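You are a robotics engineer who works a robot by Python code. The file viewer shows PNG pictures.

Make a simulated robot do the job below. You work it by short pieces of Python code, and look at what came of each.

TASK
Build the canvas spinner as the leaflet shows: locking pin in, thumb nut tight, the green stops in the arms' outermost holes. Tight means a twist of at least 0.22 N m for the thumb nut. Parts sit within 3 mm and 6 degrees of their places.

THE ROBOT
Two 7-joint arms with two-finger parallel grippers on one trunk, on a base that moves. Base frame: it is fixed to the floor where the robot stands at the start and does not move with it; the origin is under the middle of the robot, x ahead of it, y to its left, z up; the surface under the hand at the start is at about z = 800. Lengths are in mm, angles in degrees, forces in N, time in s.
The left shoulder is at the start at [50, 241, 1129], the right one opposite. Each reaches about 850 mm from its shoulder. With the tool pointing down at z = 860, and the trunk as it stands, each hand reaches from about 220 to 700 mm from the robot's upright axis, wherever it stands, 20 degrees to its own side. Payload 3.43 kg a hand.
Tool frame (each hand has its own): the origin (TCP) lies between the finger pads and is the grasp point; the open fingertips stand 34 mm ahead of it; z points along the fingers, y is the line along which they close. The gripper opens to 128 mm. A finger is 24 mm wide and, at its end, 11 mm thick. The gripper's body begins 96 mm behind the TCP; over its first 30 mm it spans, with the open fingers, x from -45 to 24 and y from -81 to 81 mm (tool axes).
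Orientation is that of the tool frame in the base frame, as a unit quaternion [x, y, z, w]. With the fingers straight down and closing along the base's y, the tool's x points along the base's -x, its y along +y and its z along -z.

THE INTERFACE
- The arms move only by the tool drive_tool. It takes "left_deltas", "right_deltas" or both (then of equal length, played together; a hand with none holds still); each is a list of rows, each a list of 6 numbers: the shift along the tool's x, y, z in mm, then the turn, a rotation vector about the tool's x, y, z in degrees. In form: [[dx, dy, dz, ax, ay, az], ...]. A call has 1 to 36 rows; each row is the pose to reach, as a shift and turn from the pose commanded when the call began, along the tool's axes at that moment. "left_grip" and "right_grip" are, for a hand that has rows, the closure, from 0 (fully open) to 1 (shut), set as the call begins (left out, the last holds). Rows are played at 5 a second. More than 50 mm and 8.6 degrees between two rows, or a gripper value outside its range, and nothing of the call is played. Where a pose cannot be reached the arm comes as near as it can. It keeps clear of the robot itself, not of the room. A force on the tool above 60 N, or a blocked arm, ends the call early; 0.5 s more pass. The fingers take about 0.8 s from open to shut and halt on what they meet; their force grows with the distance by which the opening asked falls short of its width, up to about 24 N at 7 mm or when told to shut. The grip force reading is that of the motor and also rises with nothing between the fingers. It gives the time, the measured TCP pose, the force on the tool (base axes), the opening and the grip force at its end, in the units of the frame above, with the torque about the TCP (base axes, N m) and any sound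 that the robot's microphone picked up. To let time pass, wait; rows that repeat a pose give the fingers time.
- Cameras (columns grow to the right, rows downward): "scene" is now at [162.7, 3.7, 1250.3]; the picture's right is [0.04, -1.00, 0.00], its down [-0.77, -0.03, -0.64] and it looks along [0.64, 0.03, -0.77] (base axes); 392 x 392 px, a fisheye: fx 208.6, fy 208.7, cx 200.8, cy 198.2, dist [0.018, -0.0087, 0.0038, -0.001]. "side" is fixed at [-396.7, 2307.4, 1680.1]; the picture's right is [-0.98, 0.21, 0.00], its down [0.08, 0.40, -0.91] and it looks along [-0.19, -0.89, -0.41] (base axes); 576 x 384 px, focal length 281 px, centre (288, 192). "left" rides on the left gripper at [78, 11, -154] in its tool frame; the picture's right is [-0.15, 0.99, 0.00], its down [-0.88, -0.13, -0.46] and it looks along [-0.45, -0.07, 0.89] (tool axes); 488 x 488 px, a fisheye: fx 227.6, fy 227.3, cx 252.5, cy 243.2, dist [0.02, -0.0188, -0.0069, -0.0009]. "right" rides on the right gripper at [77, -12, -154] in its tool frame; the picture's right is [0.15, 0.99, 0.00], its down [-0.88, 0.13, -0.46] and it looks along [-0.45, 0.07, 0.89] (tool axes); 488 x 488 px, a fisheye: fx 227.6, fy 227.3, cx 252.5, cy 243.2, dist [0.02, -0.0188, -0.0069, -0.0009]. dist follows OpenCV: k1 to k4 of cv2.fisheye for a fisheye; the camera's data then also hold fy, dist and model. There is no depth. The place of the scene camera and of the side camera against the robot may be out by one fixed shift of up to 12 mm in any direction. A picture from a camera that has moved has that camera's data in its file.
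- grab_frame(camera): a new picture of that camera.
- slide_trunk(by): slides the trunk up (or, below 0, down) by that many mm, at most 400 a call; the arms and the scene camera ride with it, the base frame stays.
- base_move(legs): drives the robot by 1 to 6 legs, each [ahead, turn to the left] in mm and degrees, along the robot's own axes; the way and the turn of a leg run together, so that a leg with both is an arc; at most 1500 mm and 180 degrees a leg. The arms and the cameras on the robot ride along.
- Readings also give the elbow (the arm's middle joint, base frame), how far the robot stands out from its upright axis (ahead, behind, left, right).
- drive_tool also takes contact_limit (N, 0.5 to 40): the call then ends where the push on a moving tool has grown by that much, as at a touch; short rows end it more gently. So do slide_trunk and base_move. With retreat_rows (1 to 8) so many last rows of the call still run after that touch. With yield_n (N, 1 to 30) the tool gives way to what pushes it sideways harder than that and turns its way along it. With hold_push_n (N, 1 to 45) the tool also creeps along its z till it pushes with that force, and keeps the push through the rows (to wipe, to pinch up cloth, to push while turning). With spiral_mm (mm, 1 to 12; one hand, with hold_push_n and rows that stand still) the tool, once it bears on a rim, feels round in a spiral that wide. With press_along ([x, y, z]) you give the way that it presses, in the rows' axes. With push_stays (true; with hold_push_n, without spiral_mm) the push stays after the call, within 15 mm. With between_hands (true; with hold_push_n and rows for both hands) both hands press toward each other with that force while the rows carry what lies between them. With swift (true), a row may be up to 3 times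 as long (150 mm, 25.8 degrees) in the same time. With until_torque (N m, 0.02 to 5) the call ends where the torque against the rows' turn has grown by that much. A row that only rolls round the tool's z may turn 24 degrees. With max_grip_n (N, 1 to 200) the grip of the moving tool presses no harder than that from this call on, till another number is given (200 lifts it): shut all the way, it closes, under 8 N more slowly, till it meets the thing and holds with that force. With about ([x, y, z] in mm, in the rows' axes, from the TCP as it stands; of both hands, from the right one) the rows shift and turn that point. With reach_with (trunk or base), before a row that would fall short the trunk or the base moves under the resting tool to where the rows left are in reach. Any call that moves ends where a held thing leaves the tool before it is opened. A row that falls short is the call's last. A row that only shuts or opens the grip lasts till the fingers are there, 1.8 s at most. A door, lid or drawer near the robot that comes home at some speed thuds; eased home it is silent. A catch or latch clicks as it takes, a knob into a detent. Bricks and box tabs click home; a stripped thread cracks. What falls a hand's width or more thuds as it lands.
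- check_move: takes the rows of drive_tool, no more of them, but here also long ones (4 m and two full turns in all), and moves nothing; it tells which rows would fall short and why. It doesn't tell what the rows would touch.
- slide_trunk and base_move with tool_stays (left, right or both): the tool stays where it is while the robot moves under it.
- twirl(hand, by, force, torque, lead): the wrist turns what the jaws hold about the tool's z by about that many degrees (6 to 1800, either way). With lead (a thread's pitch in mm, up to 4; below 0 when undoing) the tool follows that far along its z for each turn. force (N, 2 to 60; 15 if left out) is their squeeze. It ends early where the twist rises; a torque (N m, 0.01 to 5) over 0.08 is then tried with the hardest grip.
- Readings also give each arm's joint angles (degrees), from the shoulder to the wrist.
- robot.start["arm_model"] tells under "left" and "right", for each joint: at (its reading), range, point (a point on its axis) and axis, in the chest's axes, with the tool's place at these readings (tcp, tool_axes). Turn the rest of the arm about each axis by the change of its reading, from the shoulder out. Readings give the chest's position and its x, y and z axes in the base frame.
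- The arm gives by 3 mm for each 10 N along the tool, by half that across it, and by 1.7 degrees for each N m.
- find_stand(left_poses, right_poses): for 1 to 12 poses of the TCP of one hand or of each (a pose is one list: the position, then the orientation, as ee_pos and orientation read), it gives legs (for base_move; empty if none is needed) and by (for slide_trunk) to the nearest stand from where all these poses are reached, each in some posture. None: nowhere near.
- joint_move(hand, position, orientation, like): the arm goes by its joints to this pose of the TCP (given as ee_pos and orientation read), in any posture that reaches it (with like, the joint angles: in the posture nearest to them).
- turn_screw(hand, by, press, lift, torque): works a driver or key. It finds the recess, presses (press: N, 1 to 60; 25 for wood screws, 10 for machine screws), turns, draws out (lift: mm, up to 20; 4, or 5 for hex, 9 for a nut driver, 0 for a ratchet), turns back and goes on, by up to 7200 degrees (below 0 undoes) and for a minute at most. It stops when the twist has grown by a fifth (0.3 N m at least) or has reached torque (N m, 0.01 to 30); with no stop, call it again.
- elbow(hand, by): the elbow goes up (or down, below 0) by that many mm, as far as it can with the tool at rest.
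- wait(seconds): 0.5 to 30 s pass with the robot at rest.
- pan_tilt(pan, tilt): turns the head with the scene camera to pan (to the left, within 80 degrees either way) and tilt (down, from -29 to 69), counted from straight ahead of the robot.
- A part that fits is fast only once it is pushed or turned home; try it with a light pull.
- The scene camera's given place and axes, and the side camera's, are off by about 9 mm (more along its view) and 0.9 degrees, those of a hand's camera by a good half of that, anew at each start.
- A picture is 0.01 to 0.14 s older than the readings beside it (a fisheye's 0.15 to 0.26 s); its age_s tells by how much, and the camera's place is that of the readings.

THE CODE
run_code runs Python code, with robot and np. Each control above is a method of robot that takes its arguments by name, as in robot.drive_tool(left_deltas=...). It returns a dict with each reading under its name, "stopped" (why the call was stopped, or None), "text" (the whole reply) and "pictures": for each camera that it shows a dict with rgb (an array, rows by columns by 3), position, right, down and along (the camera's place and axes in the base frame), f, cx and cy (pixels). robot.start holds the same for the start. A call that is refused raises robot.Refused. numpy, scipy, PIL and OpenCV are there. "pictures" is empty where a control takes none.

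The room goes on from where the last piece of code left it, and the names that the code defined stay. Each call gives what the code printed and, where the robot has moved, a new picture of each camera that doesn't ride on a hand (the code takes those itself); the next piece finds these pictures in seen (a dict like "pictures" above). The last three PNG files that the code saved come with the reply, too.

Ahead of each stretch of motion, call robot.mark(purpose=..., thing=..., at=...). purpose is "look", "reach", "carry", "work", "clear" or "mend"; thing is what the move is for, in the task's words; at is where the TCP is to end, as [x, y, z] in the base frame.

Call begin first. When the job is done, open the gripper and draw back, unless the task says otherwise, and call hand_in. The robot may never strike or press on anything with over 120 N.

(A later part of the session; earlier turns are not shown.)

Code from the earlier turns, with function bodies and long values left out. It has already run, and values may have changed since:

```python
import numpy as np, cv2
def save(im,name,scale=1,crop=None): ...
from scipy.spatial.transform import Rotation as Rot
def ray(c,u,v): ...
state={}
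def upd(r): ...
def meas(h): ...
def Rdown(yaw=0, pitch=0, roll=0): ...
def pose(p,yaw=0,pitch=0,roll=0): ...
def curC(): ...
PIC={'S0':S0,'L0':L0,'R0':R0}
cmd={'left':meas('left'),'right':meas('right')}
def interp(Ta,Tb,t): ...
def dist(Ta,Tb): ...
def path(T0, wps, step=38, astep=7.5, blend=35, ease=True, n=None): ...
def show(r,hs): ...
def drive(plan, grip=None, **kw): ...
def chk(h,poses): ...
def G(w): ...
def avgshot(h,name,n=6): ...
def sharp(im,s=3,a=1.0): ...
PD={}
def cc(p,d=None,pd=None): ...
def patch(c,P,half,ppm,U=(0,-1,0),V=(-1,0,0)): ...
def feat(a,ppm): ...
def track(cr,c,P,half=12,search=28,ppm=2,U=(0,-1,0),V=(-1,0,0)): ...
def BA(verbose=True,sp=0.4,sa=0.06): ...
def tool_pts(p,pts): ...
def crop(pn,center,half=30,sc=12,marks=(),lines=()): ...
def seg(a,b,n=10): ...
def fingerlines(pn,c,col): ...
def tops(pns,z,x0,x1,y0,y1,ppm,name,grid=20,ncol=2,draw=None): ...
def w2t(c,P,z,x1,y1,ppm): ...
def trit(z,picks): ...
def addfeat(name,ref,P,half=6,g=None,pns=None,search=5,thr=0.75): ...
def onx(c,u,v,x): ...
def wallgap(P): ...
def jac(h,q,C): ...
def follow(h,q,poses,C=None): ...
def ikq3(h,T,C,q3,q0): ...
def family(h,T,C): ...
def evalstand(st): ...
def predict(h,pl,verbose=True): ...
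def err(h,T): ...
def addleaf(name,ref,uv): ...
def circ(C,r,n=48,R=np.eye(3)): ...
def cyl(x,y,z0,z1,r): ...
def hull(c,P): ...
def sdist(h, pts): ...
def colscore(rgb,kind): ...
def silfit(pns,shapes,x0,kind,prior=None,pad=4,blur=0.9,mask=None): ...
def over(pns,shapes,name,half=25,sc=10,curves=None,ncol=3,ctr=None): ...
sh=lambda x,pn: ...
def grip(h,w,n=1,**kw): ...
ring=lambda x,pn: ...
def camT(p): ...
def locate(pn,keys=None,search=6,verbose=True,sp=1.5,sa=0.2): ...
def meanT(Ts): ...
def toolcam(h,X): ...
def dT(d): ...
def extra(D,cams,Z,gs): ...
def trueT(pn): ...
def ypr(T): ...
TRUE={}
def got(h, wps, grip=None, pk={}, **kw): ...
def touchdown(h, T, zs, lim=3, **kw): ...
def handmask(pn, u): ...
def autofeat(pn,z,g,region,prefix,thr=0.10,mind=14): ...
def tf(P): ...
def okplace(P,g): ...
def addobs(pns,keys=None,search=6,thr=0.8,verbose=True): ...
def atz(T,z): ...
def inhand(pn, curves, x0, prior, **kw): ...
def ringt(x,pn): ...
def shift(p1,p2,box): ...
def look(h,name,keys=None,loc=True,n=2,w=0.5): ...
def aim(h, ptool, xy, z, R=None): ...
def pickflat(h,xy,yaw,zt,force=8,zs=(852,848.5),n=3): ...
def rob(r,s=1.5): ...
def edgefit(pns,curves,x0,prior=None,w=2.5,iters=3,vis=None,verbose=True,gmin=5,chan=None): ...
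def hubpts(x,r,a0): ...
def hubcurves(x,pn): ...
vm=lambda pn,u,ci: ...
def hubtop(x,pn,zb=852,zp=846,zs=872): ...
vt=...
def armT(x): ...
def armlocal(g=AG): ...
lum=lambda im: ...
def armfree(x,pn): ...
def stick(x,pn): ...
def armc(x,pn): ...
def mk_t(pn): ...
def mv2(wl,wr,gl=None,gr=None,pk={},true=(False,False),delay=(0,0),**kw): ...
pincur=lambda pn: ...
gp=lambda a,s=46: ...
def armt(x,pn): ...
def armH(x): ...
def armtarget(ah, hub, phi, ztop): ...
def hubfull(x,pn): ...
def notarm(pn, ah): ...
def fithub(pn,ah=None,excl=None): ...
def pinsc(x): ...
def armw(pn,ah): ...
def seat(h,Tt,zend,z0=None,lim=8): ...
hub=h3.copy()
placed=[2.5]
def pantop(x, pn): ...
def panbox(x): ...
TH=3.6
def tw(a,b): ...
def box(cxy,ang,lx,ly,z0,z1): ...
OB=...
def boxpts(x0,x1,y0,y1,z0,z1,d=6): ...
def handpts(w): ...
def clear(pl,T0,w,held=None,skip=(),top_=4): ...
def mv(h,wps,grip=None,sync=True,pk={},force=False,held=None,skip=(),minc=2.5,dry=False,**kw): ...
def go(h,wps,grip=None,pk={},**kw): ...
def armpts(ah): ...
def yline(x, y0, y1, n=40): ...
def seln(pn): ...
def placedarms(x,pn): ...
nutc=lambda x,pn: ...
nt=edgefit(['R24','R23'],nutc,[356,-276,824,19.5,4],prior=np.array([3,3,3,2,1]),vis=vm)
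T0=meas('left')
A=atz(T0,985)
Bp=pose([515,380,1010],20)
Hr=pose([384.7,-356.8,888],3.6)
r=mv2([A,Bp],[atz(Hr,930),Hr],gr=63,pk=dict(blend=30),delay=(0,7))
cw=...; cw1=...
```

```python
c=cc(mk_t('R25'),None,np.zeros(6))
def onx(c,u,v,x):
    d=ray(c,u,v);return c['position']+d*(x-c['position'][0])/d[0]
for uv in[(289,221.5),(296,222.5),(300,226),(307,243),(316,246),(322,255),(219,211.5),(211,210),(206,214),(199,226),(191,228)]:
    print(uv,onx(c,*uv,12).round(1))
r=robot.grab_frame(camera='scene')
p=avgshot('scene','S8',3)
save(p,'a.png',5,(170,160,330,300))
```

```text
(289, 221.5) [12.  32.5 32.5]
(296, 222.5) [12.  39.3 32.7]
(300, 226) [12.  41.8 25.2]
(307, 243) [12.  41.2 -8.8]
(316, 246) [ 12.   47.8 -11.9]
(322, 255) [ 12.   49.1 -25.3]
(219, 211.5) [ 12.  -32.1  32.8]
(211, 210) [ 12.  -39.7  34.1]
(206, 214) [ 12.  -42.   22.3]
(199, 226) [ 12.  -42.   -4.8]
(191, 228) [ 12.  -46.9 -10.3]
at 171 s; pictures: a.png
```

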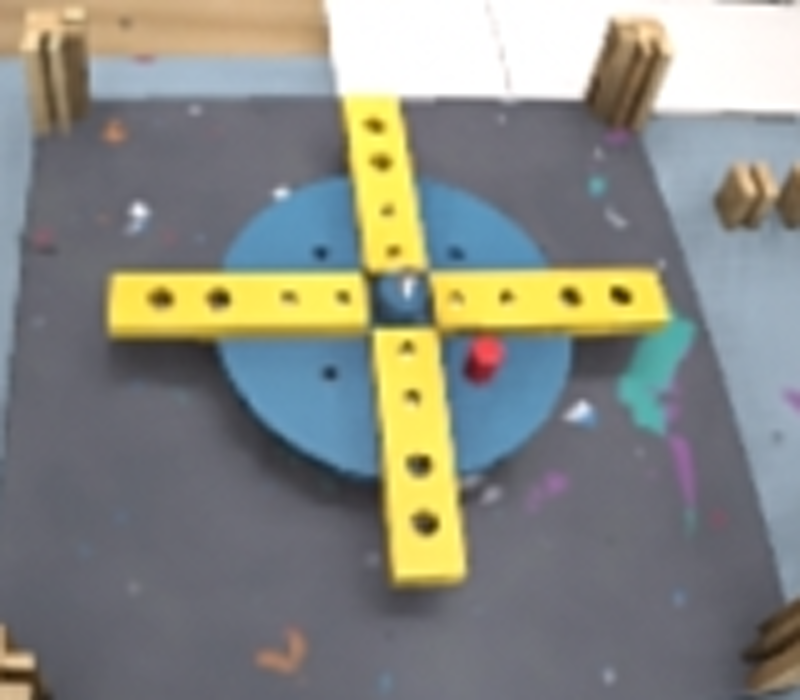

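```python
T=pose([cw1[0],cw1[1]+0.2,0],3.6)
r=touchdown('right',T,[880,868,858,852,848.5,846.8],lim=4)
if not r['stopped'] or state['right_ee_pos'][2]<849:
    r=grip('right',0,n=1,max_grip_n=16)
    look('right','R26')
    ringt=lambda x,pn:[circ(x[:3],x[3],R=Rot.from_euler('xy',x[5:7],degrees=True).as_matrix()),circ(x[:3],x[4],R=Rot.from_euler('xy',x[5:7],degrees=True).as_matrix())]
    wt=inhand('R26',ringt,[0,0,27.7,28.15,10.95,0,0],np.array([3,3,3,.1,.1,1,1]),vis=vt)
    over(['R26t'],None,'a.png',half=50,sc=8,curves=lambda pn:ringt(wt,pn))
```

```text
t=173.2 stopped=None
 right pos [383.7, -355.3, 847.3] F [0.3, -0.2, 0.0] Tq [0.01, 0.03, 0.0] open 62.5 gf 0.0 q [69.3, 100.5, -81.9, 125.3, -94.2, 77.8, -156.6] elbow [115.1, -470.1, 1147.0]
 right joints allow a turn about the tool's z of: [320.0, -10.0]
t=174.3 stopped=None
 right pos [383.4, -355.2, 847.3] F [0.7, -0.5, 0.4] Tq [-0.04, 0.01, 0.02] open 53.7 gf 14.3 q [69.3, 100.5, -81.9, 125.3, -94.2, 77.8, -156.6] elbow [112.7, -471.3, 1145.8]
 right joints allow a turn about the tool's z of: [320.0, -10.0]
 wait: F [-0.2, -0.3, -0.1] Tq [0.02, 0.01, 0.05] open 53.7 gf 14.3 []
R26 n 3 med 0.08 max 0.12 delta [-0.35 -0.42  0.56  0.05 -0.08  0.  ] true-read at tip [-0.13 -0.71 -0.75]
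 true [ 384.5  -356.52  847.11] ypr [ 3.47 -0.01 -0.09] read [ 383.4 -355.2  847.3]
fit [-0.17  0.1  28.4  28.1  11.06  0.32 -0.8 ] n 74 med res 0.10 px
at 175 s; pictures: scene, side, a.png
```

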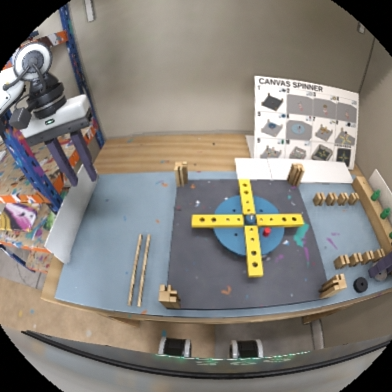

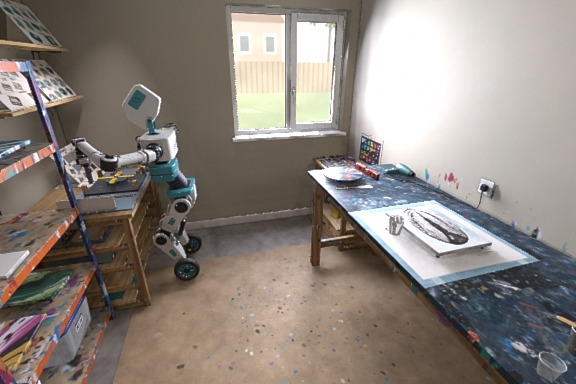

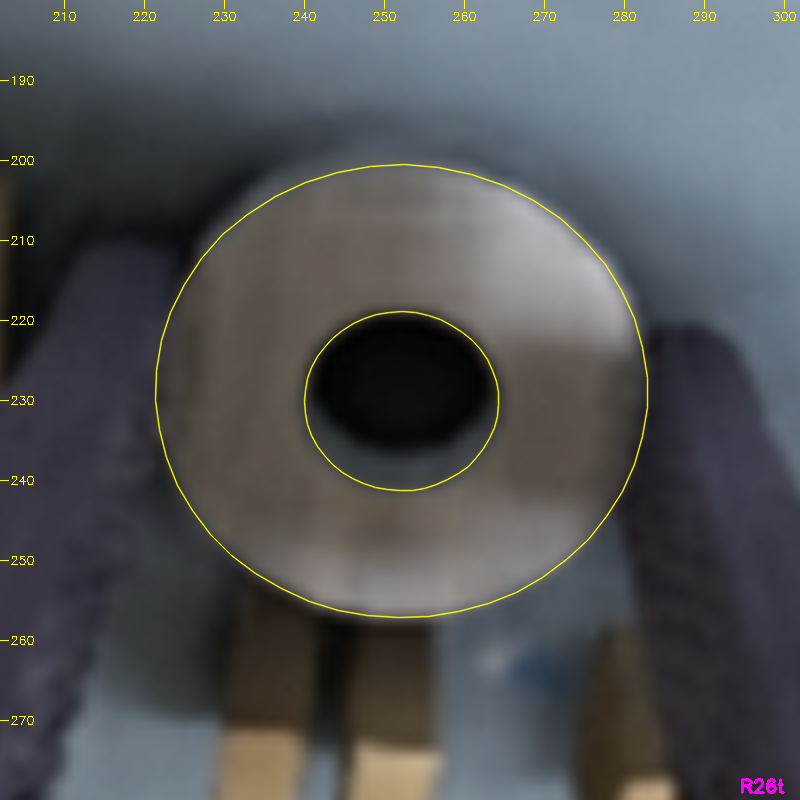

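```python
robot.mark(purpose='carry',thing='clamp washer',at=[502.7,18.8,917.5])
T0=meas('right');A=T0.copy();A[:3,3]+=[-2,1,45];A2=T0.copy();A2[:3,3]+=[0,8,112]
Hh=pose([502.7,18.8,948],2.5);B=pose([495,0,968],2.5)
wp=np.vstack([cyl(0,0,28.4,38,28.2)])
r=go('right',[A,A2,B,Hh],pk=dict(blend=25,step=36),held=wp,skip=('forkN3','forkN2'),minc=2)
if r:
    look('right','R27')
    wt2=inhand('R27',ringt,wt*[1,1,1,1,1,0,0],np.array([3,3,3,.05,.05,2,2]),vis=vt)
    h2=edgefit(['R27'],placedarms,hub,prior=np.array([1,1,.3,3]),chan=lum,vis=vm)
    over(['R27'],None,'a.png',half=70,sc=6,curves=lambda pn:[tool_pts(PIC[pn],P) for P in ringt(wt2,pn)]+placedarms(hub,pn))
```

```text
pred right end q [  85.   24.  -75.  104.  -91.  104. -103.] elbow [ 432. -265. 1112.] min margin 9 max err 0.2 min wall gap 94 rows 15
 clearance: rack 6@0.00, stud 14@0.99, stop3 15@0.00, lockpin 22@0.99
t=178.3 stopped=None
 right pos [504.5, 18.5, 949.1] F [-0.1, -0.1, -0.4] Tq [0.03, -0.04, 0.05] open 53.7 gf 15.0 q [90.9, 25.2, -81.6, 102.8, -86.9, 98.4, -103.1] elbow [430.3, -270.6, 1140.8]
 right joints allow a turn about the tool's z of: [300.0, -60.0]
 wait: F [-0.2, -0.5, -0.4] Tq [-0.01, 0.0, -0.02] open 53.7 gf 14.0 []
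R27 n 26 med 0.12 max 0.39 delta [ 1.16 -0.4  -0.09  0.05  0.06 -0.06] true-read at tip [-0.83  1.23 -0.18]
 true [504.18  18.93 948.55] ypr [ 2.4  -0.35  0.01] read [503.5  19.3 948.5]
fit [-0.09 -0.   28.51 28.11 11.04  0.58 -0.65] n 76 med res 0.08 px
fit [502.99  19.42 868.42  47.55] n 540 med res 0.24 px
at 179 s; pictures: scene, side, a.png
```

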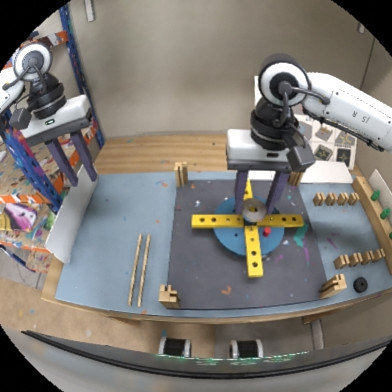

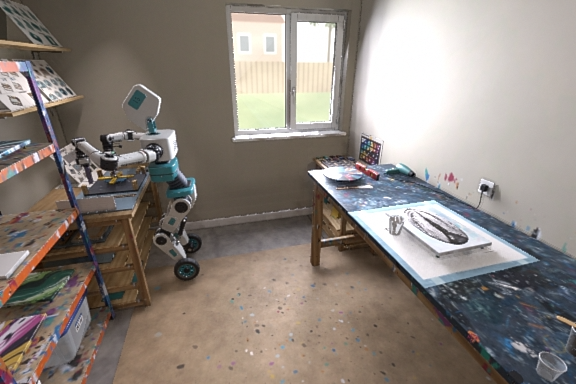

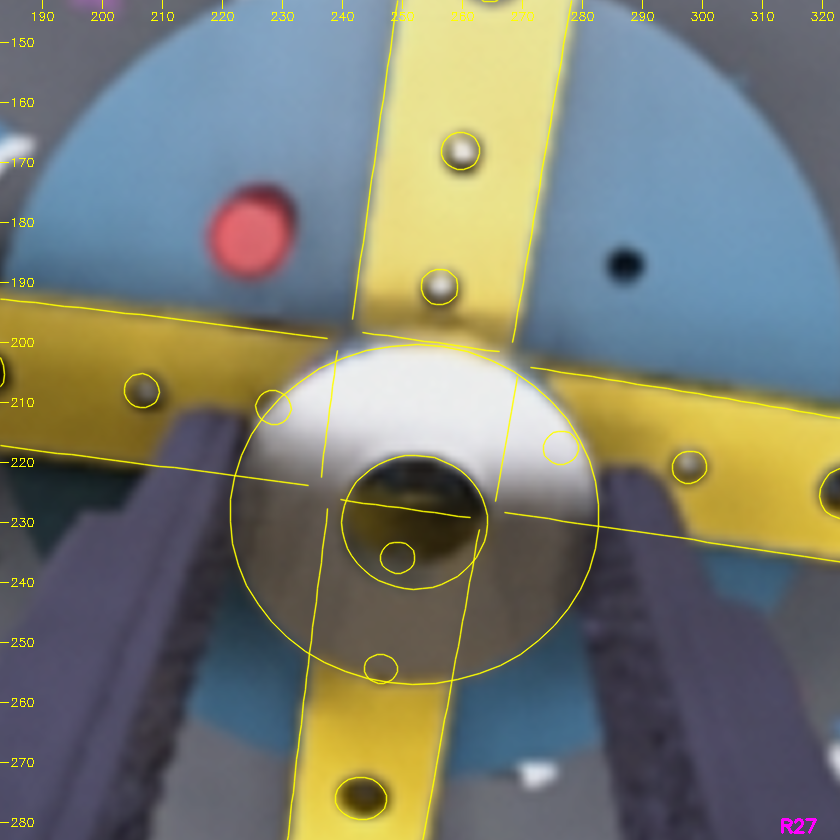

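```python
Tt=aim('right',[wt2[0],wt2[1],37],[502.85,19.1],917.5,R=Rdown(2.5))
r=touchdown('right',Tt,[945,938,932,928.5,926.5,924.5,922,919.5,917.8,916.6],lim=5)
look('right','R28')
wt3=inhand('R28',ringt,wt2*[1,1,1,1,1,0,0],np.array([3,3,3,.05,.05,2,2]),vis=vt)
print('washer top centre',tool_pts(PIC['R28'],[wt3[:3]]))
over(['R28'],None,'a.png',half=50,sc=8,curves=lambda pn:[tool_pts(PIC[pn],P) for P in ringt(wt3,pn)])
```

```text
t=181.1 stopped=None
 right pos [502.3, 18.3, 916.7] F [-0.4, 1.8, 2.2] Tq [0.03, 0.0, -0.02] open 53.7 gf 14.6 q [87.9, 26.0, -83.8, 104.5, -90.7, 95.4, -102.7] elbow [429.8, -273.3, 1125.1]
 right joints allow a turn about the tool's z of: [270.0, -60.0]
 wait: F [-0.6, 1.7, 1.8] Tq [0.04, 0.01, 0.0] open 53.7 gf 14.5 []
R28 n 24 med 0.16 max 0.48 delta [ 0.56  0.18  0.48 -0.06 -0.09 -0.04] true-read at tip [ 0.51  0.34 -0.26]
 true [503.    18.07 916.95] ypr [2.4  0.1  0.06] read [502.4  18.3 916.7]
fit [ 0.46  0.11 27.09 28.06 11.16  0.19  0.1 ] n 85 med res 0.09 px
washer top centre [[502.57  18.19 889.86]]
at 182 s; pictures: scene, side, a.png
```

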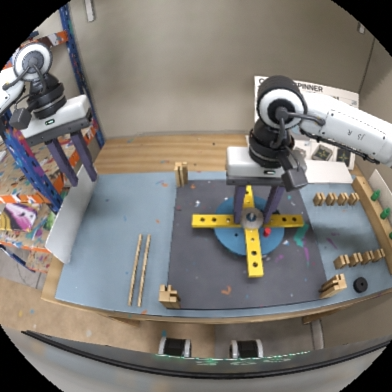

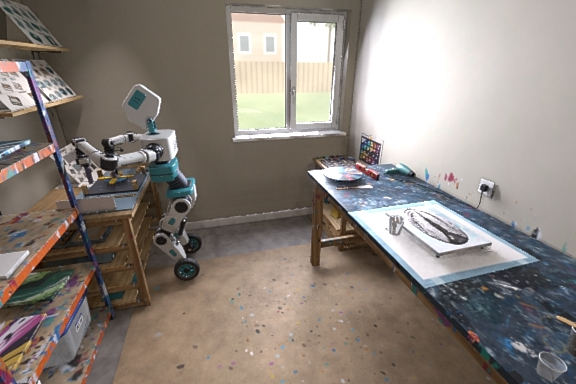

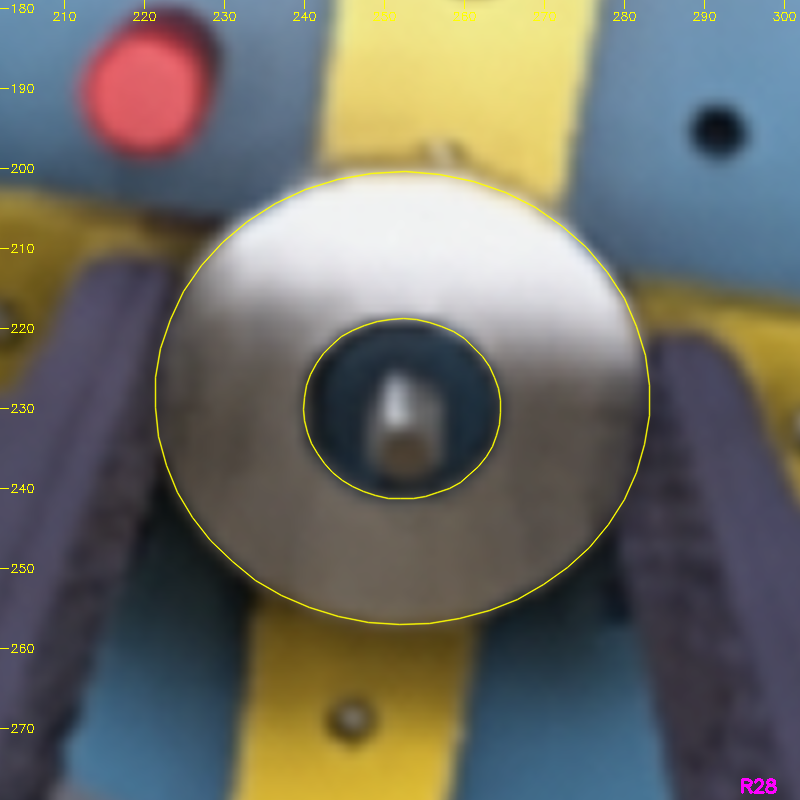

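```python
robot.mark(purpose='clear',thing='clamp washer',at=[500,10,962])
grip('right',62)
OB['clamp']=box((502.7,18.7),3,56,56,880,890)
robot.mark(purpose='reach',thing='thumb nut',at=[355.3,-275.6,849])
T0=meas('right');A=atz(T0,968);B=pose([362,-262,962],-15);Hn=pose([355.3,-275.6,882],-15)
r=go('right',[A,B,Hn],pk=dict(blend=30,step=38),skip=('clamp','stud','hub','armLeft','armRight'))
if r:
    look('right','R29')
    nt1=edgefit(['R29'],nutc,nt,prior=np.array([3,3,.3,2,1]),vis=vm)
    over(['R29'],None,'a.png',half=40,sc=10,curves=lambda pn:ring(nt1,pn))
```

```text
t=182.4 stopped=None
 right pos [502.4, 18.7, 916.8] F [0.8, 0.2, 0.9] Tq [0.01, 0.0, -0.01] open 61.7 gf 0.0 q [87.8, 26.0, -83.9, 104.5, -90.8, 95.3, -102.6] elbow [431.6, -275.2, 1121.0]
 right joints allow a turn about the tool's z of: [270.0, -60.0]
 pred right end q [  80.   97.  -84.  140.  -92.   86. -120.] elbow [ 129. -473. 1138.] min margin 4 max err 0.1 min wall gap 93 rows 13
 clearance: lockpin 13@0.00, armFar 18@0.00, armNear 19@0.00, forkN0 28@0.97
 [right off target by 4.3 mm 0.6 deg]
t=185.4 stopped=None
 right pos [356.0, -279.3, 880.0] F [0.2, 0.9, -0.5] Tq [0.0, -0.03, -0.01] open 61.7 gf 0.0 q [79.5, 97.1, -82.8, 139.8, -91.5, 87.2, -121.3] elbow [130.1, -470.8, 1136.2]
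 right joints allow a turn about the tool's z of: [290.0, -50.0]
 wait: F [-0.2, 0.3, -1.2] Tq [-0.03, -0.03, -0.01] open 61.7 gf 0.0 []
R29 n 9 med 0.18 max 0.60 delta [-0.1  -0.61  0.57  0.02 -0.14  0.  ] true-read at tip [-0.41 -0.56 -0.8 ]
 true [ 356.7  -278.23  880.69] ypr [-14.69  -0.17  -0.15] read [ 356.1 -279.2  880.3]
fit [ 353.22 -275.44  823.53   20.83    3.01] n 83 med res 0.19 px
at 186 s; pictures: scene, side, a.png
```

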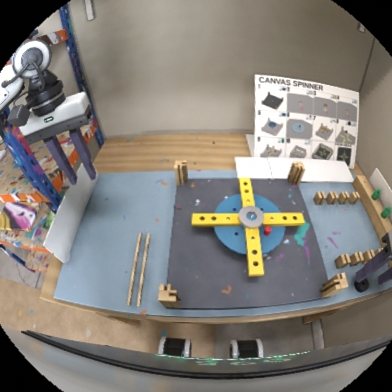

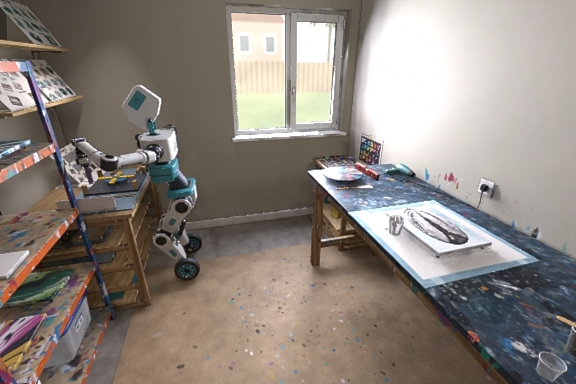

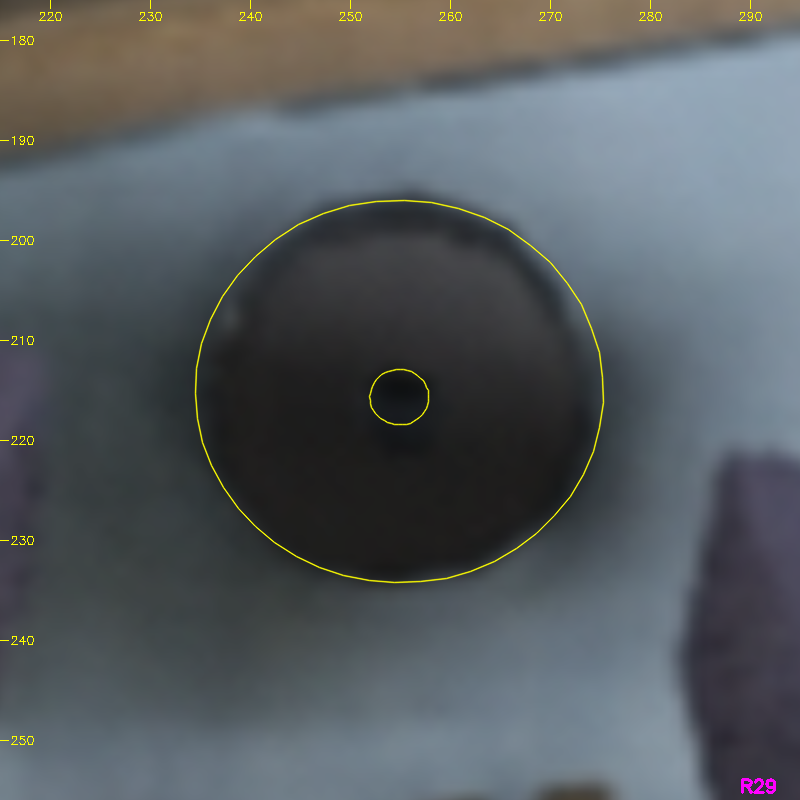

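```python
def gam(pn,g=0.5,lo=0,hi=255):
    p=dict(PIC[pn]);p['rgb']=(np.clip((p['rgb'].astype(float)-lo)/(hi-lo),0,1)**g*255).astype(np.uint8);PIC[pn+'g']=p;PD[pn+'g']=PD.get(pn,np.zeros(6));return pn+'g'
avg=avgshot('right','R29b',8);PD['R29b']=PD['R29']
def dr(im,c,f):
    for P in (circ([355.3,-275.5,824],19.5),circ([355.3,-275.5,824],4)):
        u=f(P);cv2.polylines(im,[np.round(u).astype(np.int32)],True,(255,0,0),1)
tops([gam('R29b',0.7,10,120),gam('R24',0.8,10,200),gam('R25',.7,10,200),gam('R23',0.7,10,140)],824,325,385,-305,-245,10,'a.png',grid=10,draw=dr)
```

```text
at 186 s; pictures: a.png
```

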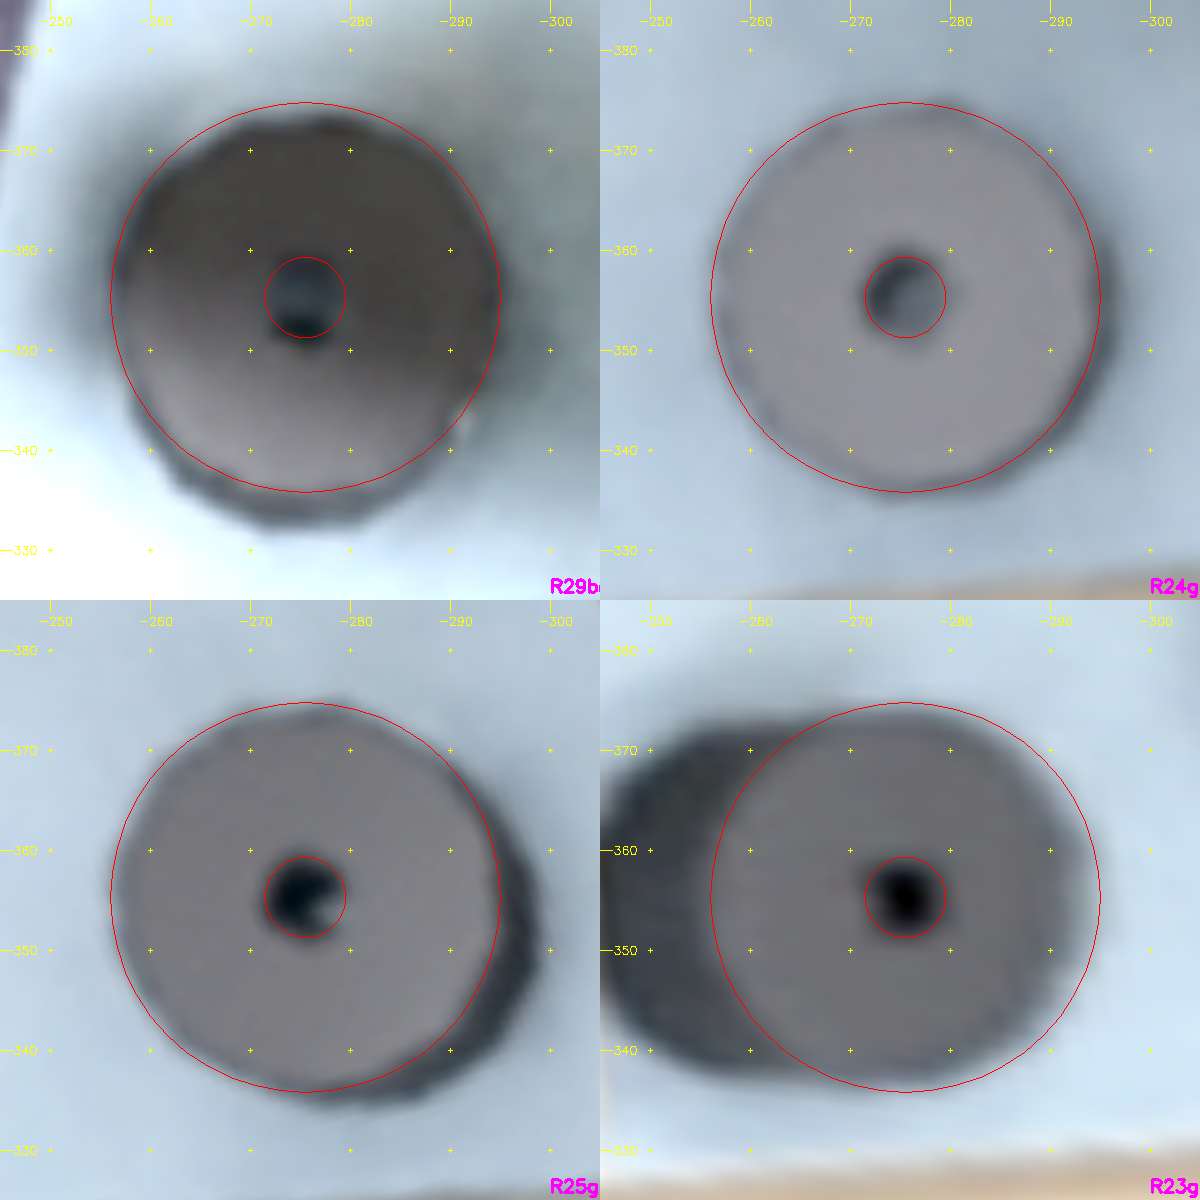

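```python
T=pose([355.0,-275.4,0],-15)
r=touchdown('right',T,[872,860,852,848.5],lim=5)
r=grip('right',0,n=1,max_grip_n=16)
look('right','R30',n=6)
tops([gam('R30',0.7,10,120)],824,325,385,-305,-245,12,'a.png',grid=10,draw=dr,ncol=1)
```

```text
t=187.8 stopped=None
 right pos [353.4, -274.6, 847.6] F [0.4, 0.6, -0.1] Tq [0.03, -0.02, 0.02] open 61.7 gf 0.0 q [75.1, 96.6, -86.8, 140.2, -98.1, 81.2, -119.2] elbow [132.6, -472.3, 1132.1]
 right joints allow a turn about the tool's z of: [290.0, -50.0]
t=189.1 stopped=None
 right pos [353.6, -274.5, 847.7] F [0.3, 0.4, 0.1] Tq [0.0, -0.04, 0.02] open 39.0 gf 14.1 q [75.1, 96.6, -86.7, 140.2, -98.0, 81.2, -119.2] elbow [132.6, -472.3, 1132.1]
 right joints allow a turn about the tool's z of: [290.0, -50.0]
 wait: F [0.2, -0.4, -0.6] Tq [0.01, -0.04, -0.01] open 39.0 gf 13.8 []
R30 n 7 med 0.11 max 0.22 delta [-0.34  0.34 -0.16 -0.02 -0.01  0.02] true-read at tip [ 0.23 -0.41  0.32]
 true [ 354.64 -274.31  848.15] ypr [-15.18   0.23   0.01] read [ 353.6 -274.4  847.7]
at 190 s; pictures: scene, side, a.png
```

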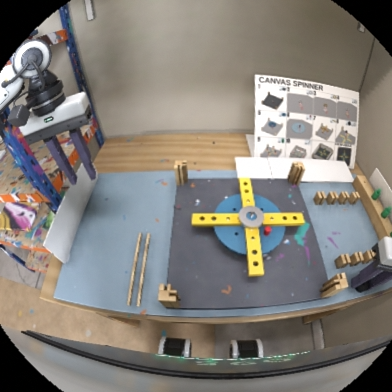

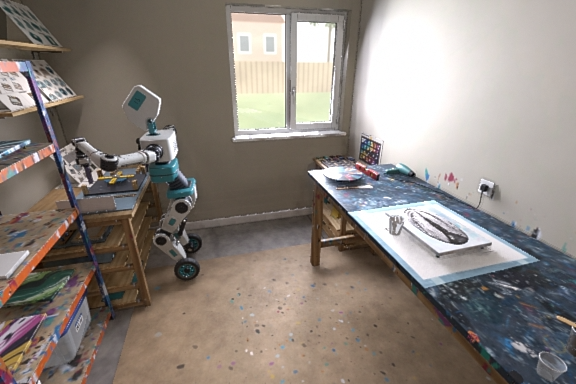

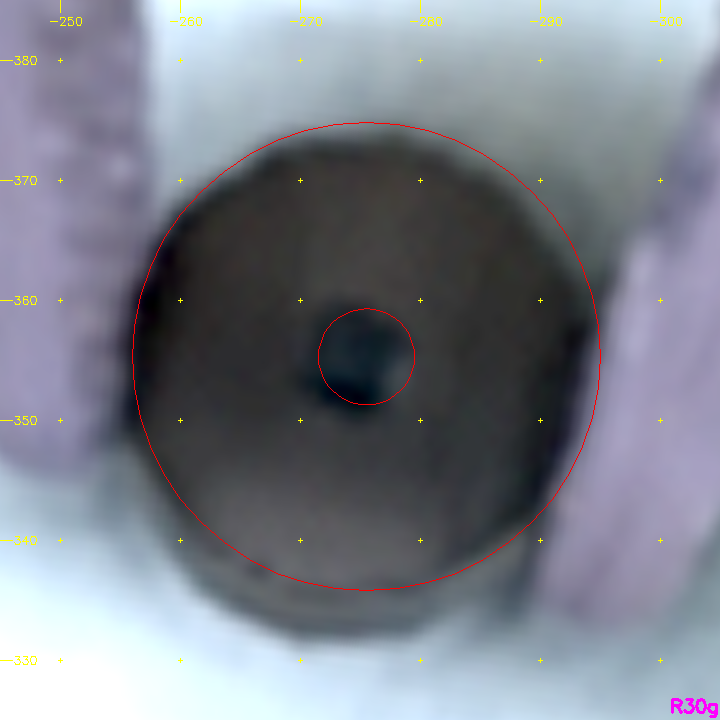

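```python
pns=['R28','R29','R26','R24','R22','L39']
over(pns,lambda pn:[cyl(502.8,18.9,888,903,4)],'a.png',half=14,sc=18,ncol=3)
over(['R28'],None,'b.png',half=14,sc=30,curves=lambda pn:[circ([502.8,18.9,903],4),circ([502.8,18.9,888],4),circ([502.8,18.9,888],10)])
```

```text
at 190 s; pictures: a.png, b.png
```

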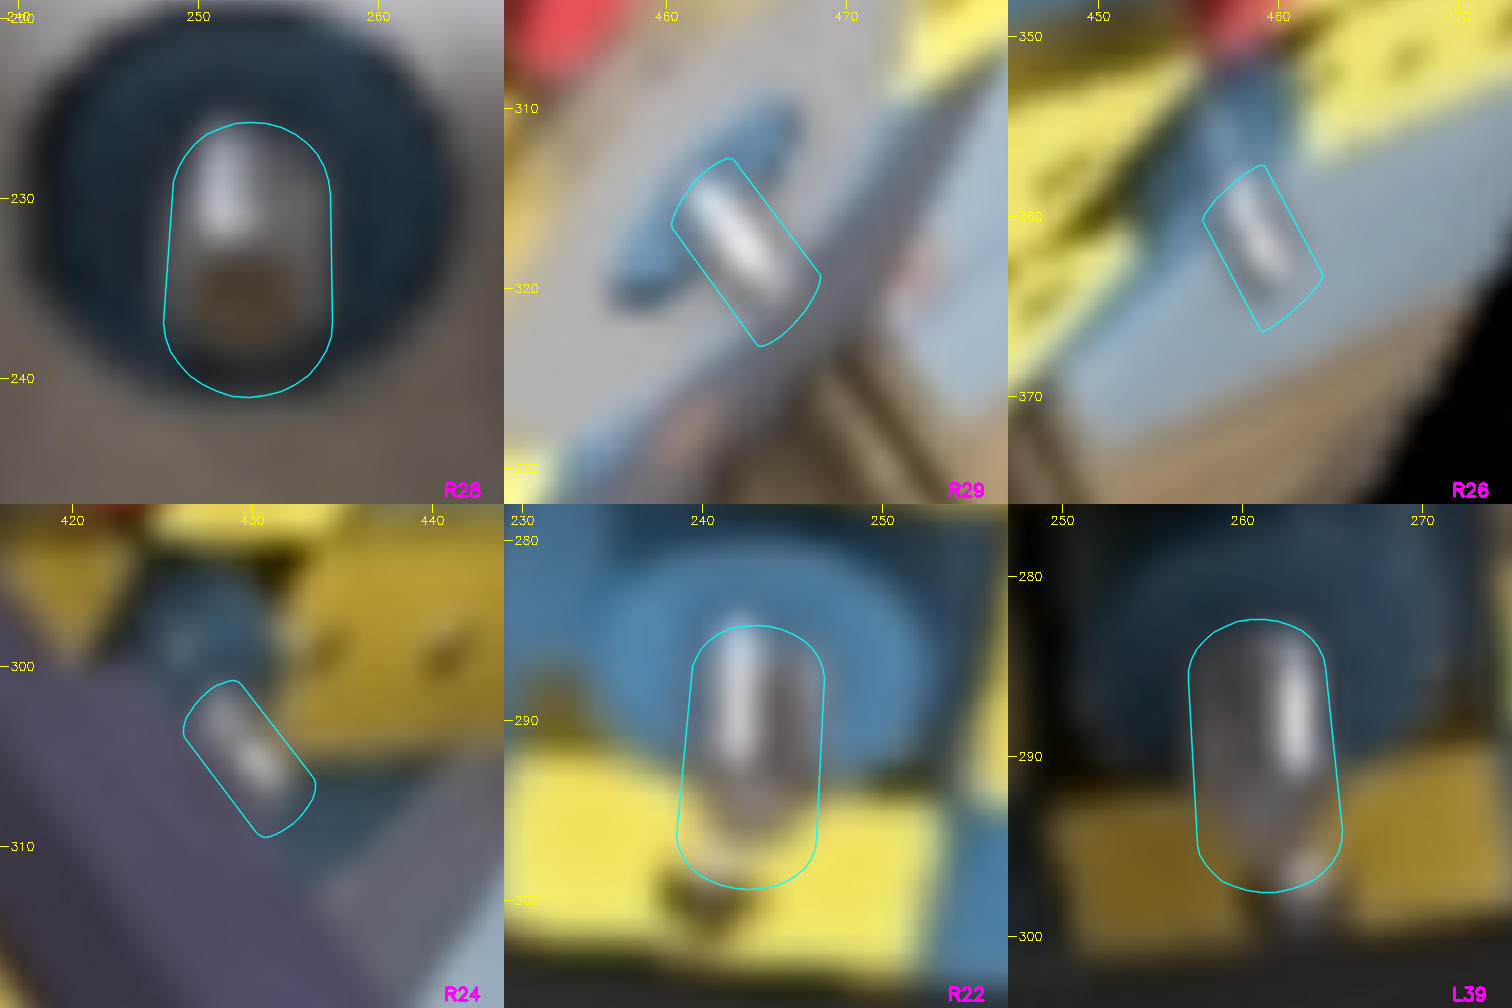

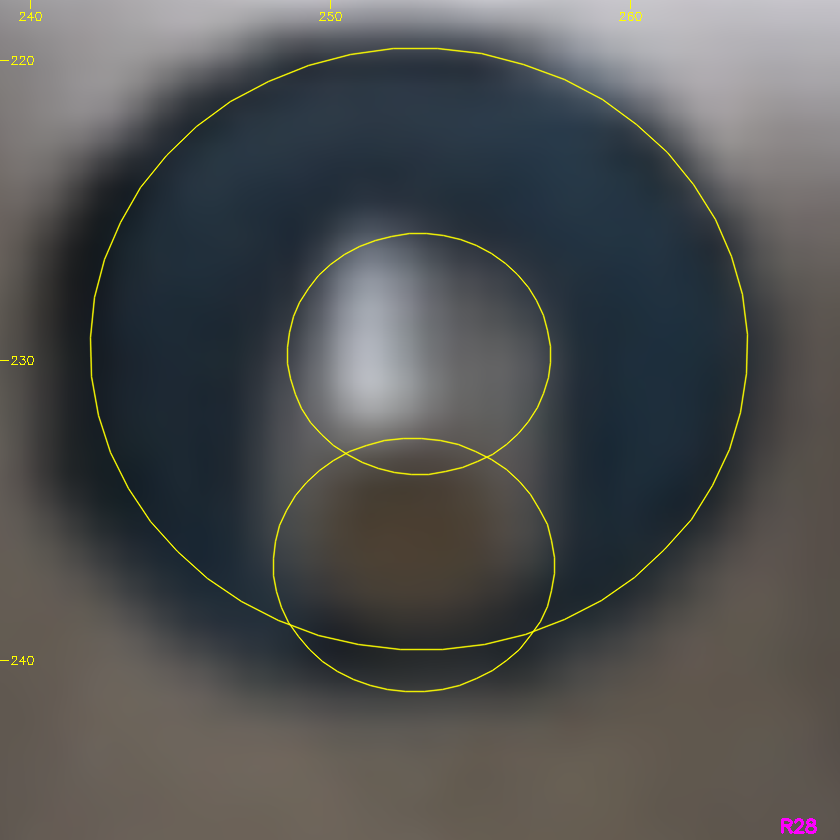

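```python
robot.mark(purpose='carry',thing='thumb nut',at=[502.5,18.8,938])
T0=meas('right');A=T0.copy();A[:3,3]+=[8,4,112];B=pose([494,0,968],0);Hh=pose([502.0,18.6,950],0)
npnt=cyl(0,0,24,38.5,20)
r=go('right',[A,B,Hh],pk=dict(blend=28,step=36),held=npnt,minc=2)
if r:
    look('right','R31',n=6)
    h2=edgefit(['R31'],placedarms,hub,prior=np.array([1,1,.3,3]),chan=lum,vis=lambda pn,u,ci:vm(pn,u,ci)&(np.linalg.norm(u-[252,222],axis=1)>38))
    zt=TRUE['right'][2,3]-24.1
    def dr(im,c,f):
        for P in (circ(tool_pts(PIC['R31'],[[-.4,-.1,24.1]])[0],19.5),circ(tool_pts(PIC['R31'],[[-.4,-.1,24.1]])[0],4.2)):
            u=f(P);cv2.polylines(im,[np.round(u).astype(np.int32)],True,(255,0,0),1)
    tops([gam('R31',0.7,10,140)],zt,470,535,-15,50,12,'a.png',grid=10,draw=dr,ncol=1)
```

```text
pred right end q [  90.   25.  -79.  103.  -88.  101. -100.] elbow [ 430. -268. 1129.] min margin 4 max err 0.2 min wall gap 95 rows 14
 clearance: stud 10@0.98, clamp 21@0.98, lockpin 27@0.98, forkN0 31@0.00
 [right off target by 4.3 mm 0.3 deg]
t=192.8 stopped=None
 right pos [505.4, 19.3, 952.6] F [0.4, -0.2, 0.5] Tq [0.0, -0.01, 0.01] open 39.0 gf 13.9 q [91.8, 25.3, -81.2, 102.9, -86.3, 98.7, -100.4] elbow [429.0, -268.8, 1140.6]
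 right joints allow a turn about the tool's z of: [270.0, -70.0]
 wait: F [-0.1, 0.3, -0.5] Tq [-0.02, 0.04, 0.03] open 39.0 gf 14.7 []
R31 n 29 med 0.13 max 0.47 delta [-0.77  0.3  -1.23  0.09 -0.07 -0.04] true-read at tip [-0.46 -1.11  1.09]
 true [505.09  19.02 952.18] ypr [-0.17  0.06  0.2 ] read [505.   19.1 952.7]
fit [503.12  19.12 868.35  47.54] n 490 med res 0.24 px
at 193 s; pictures: scene, side, a.png
```

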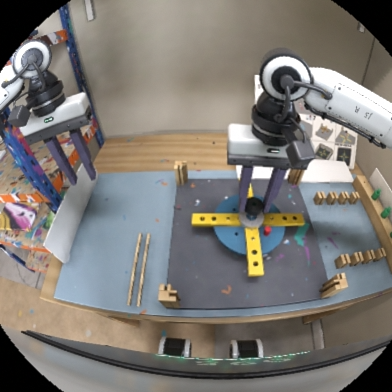

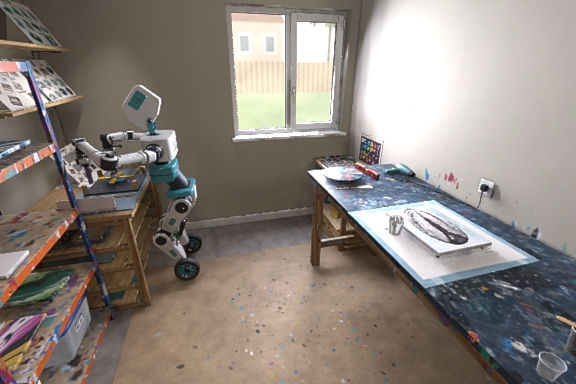

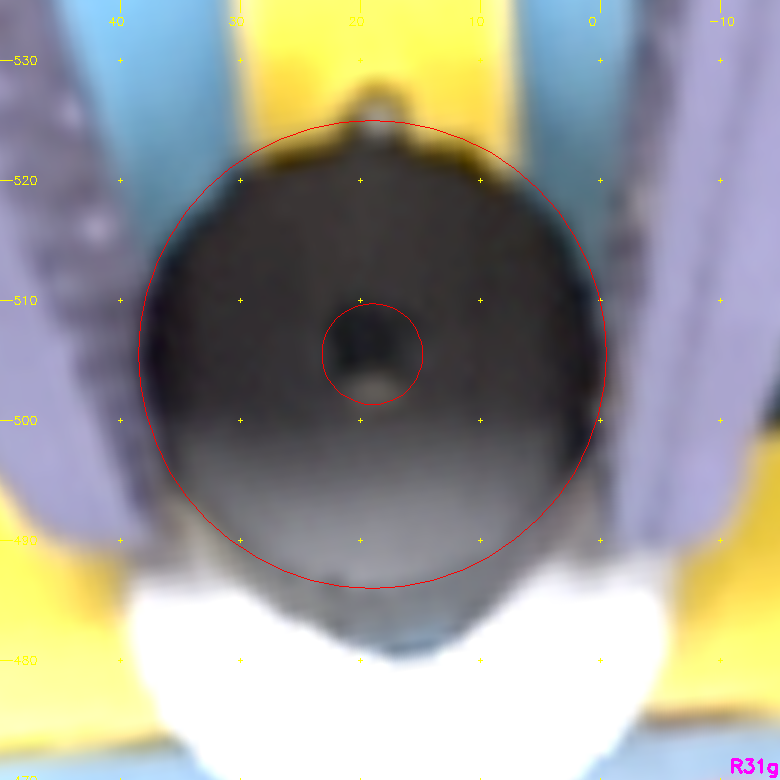

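```python
Tt=aim('right',[-.3,-.1,38],[502.7,18.9],938,R=Rdown(0))
r=touchdown('right',Tt,[949,945.5,943,941.5,940,938.5,937,935.5,934,932.5,931,929.5,928.3],lim=4)
look('right','R32',n=4)
print('nut bottom centre',tool_pts(PIC['R32'],[[-.3,-.1,38.5]]))
zt=TRUE['right'][2,3]-24.1
def dr(im,c,f):
    for P in (circ(tool_pts(PIC['R32'],[[-.4,-.1,24.1]])[0],19.5),circ(tool_pts(PIC['R32'],[[-.4,-.1,24.1]])[0],4.2)):
        u=f(P);cv2.polylines(im,[np.round(u).astype(np.int32)],True,(255,0,0),1)
tops([gam('R32',0.7,10,140)],zt,470,535,-15,50,12,'a.png',grid=10,draw=dr,ncol=1)
```

```text
[right off target by 5.2 mm 0.3 deg]
t=196.3 stopped=stopped in row 12 (right hand): the force on the tool changed by as much as was asked; the commanded pose now lies on the row's line, as far along as the tool got
 right pos [500.9, 18.7, 933.3] F [-0.3, 0.2, 0.4] Tq [-0.05, -0.02, 0.01] open 39.0 gf 14.1 q [89.9, 25.6, -82.4, 103.9, -88.0, 97.3, -100.1] elbow [429.3, -270.1, 1130.9]
 right joints allow a turn about the tool's z of: [270.0, -70.0]
 stopped in row 12 (right hand): the force on the tool changed by as much as was asked; the commanded pose now lies on the row's line, as far along as the tool got
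 wait: F [0.2, 0.5, 0.2] Tq [-0.04, -0.04, 0.0] open 39.0 gf 13.8 []
R32 n 27 med 0.12 max 0.38 delta [-0.47  0.72  0.15  0.01 -0.05 -0.06] true-read at tip [ 0.76 -0.58  0.18]
 true [501.84  18.74 933.22] ypr [-0.09 -0.31  0.03] read [500.9  18.7 933.3]
nut bottom centre [[501.93  18.66 894.72]]
at 197 s; pictures: scene, side, a.png
```

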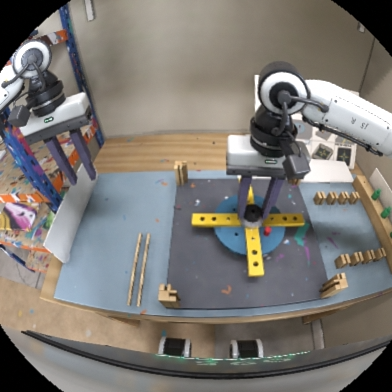

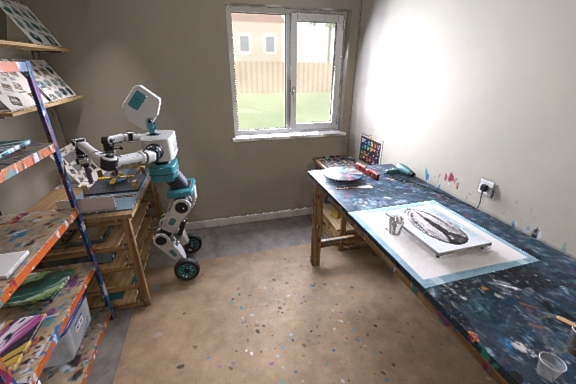

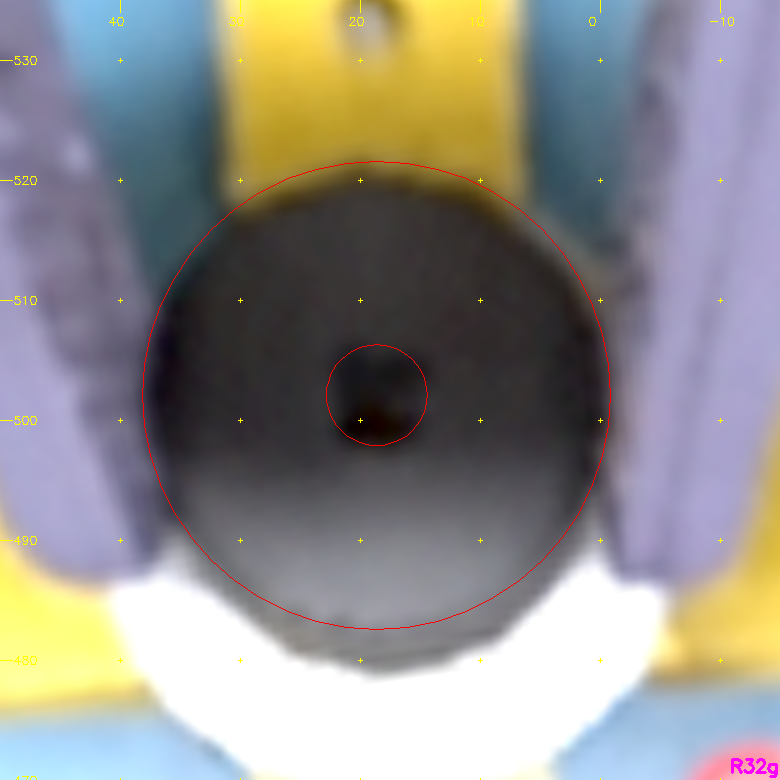

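```python
robot.mark(purpose='work',thing='thumb nut',at=[502.5,18.8,928.4])
z0=TRUE['right'][2,3]
rows=[[0,0,0,0,0,0]]+[[0,0,0,0,0,a] for a in [10,30,52,74,96,118,140,162,184,206,226,240]]
r=robot.drive_tool(right_deltas=rows,hold_push_n=3,until_torque=0.15);upd(r);show(r,['right'])
look('right','R33',n=4)
print('advance',z0-TRUE['right'][2,3])
save(PIC['R33'],'a.png',4,(150,130,350,330))
```

```text
t=200.0 stopped=None
 right pos [501.7, 19.4, 933.2] F [0.5, -0.5, 3.1] Tq [0.02, -0.19, 0.05] open 39.0 gf 14.4 q [90.5, 25.8, -83.3, 103.9, -87.5, 96.3, 139.7] elbow [428.3, -274.3, 1133.7]
 right joints allow a turn about the tool's z of: [30.0, -310.0]
 wait: F [0.7, -0.9, 3.2] Tq [-0.02, -0.15, 0.05] open 39.0 gf 14.0 []
R33 n 25 med 0.13 max 0.27 delta [ 0.34 -1.25 -1.2   0.08  0.03  0.01] true-read at tip [ 0.85 -1.81  0.37]
 true [502.36  18.47 932.12] ypr [119.97   0.3    0.05] read [501.6  19.4 933.2]
advance 1.0950340002583516
at 201 s; pictures: scene, side, a.png
```

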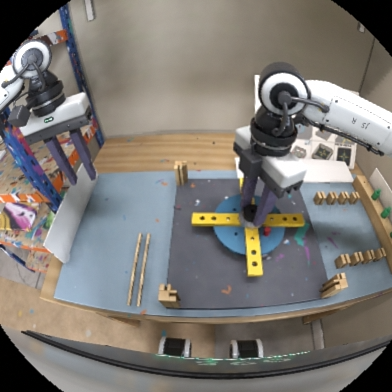

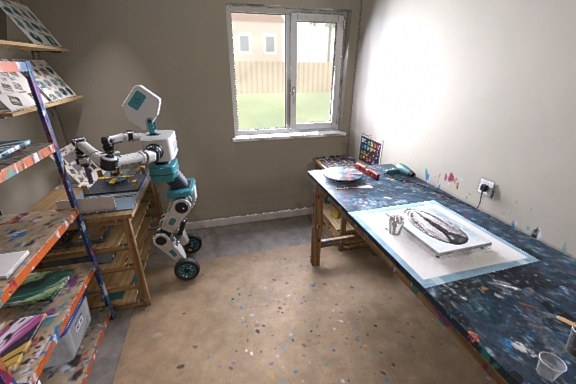

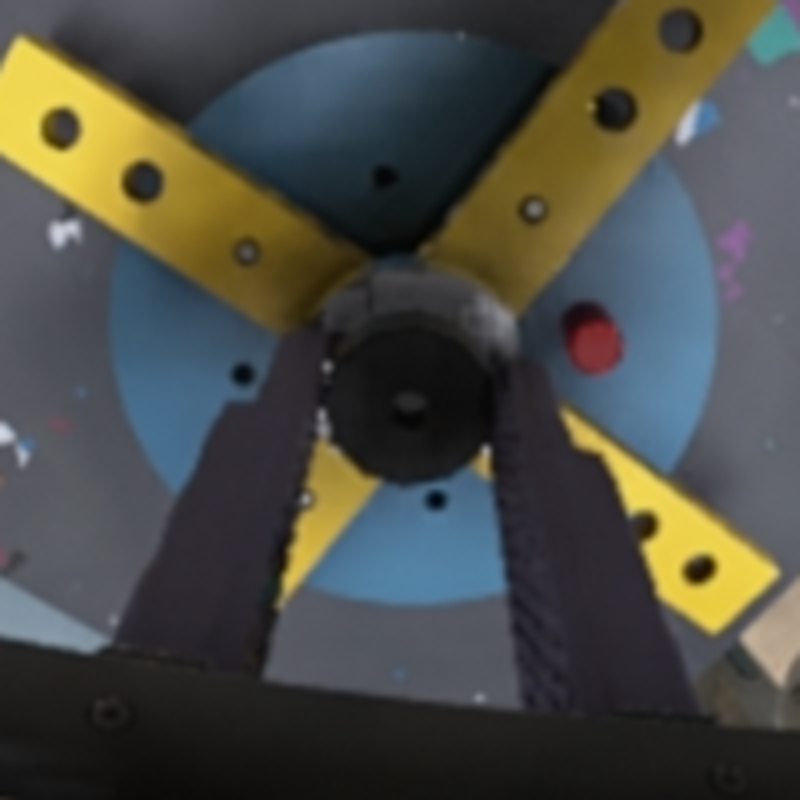

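```python
r=robot.twirl(hand='right',by=1440,force=12,torque=0.3,lead=1.25);upd(r);show(r,['right'])
look('right','R34',n=4)
save(PIC['R34'],'a.png',4,(150,130,350,330))
```

```text
t=260.5 stopped=None
 right pos [502.5, 19.1, 930.1] F [0.3, -0.3, 0.1] Tq [0.03, 0.02, 0.0] open 60.3 gf 0.1 q [84.8, 25.0, -76.9, 104.3, -91.9, 101.5, 150.6] elbow [432.3, -266.6, 1105.9]
 fingers rolled: 910.0
 strokes: 6
 wait: F [0.6, 0.0, -0.2] Tq [0.0, 0.03, -0.01] open 60.3 gf 0.2 []
R34 n 20 med 0.13 max 0.29 delta [ 1.17 -0.49  0.77  0.06  0.08 -0.08] true-read at tip [-1.16 -0.92 -0.99]
 true [502.05  17.89 929.7 ] ypr [109.45  -0.    -0.06] read [502.5  19.1 930.1]
at 261 s; pictures: scene, side, a.png
```

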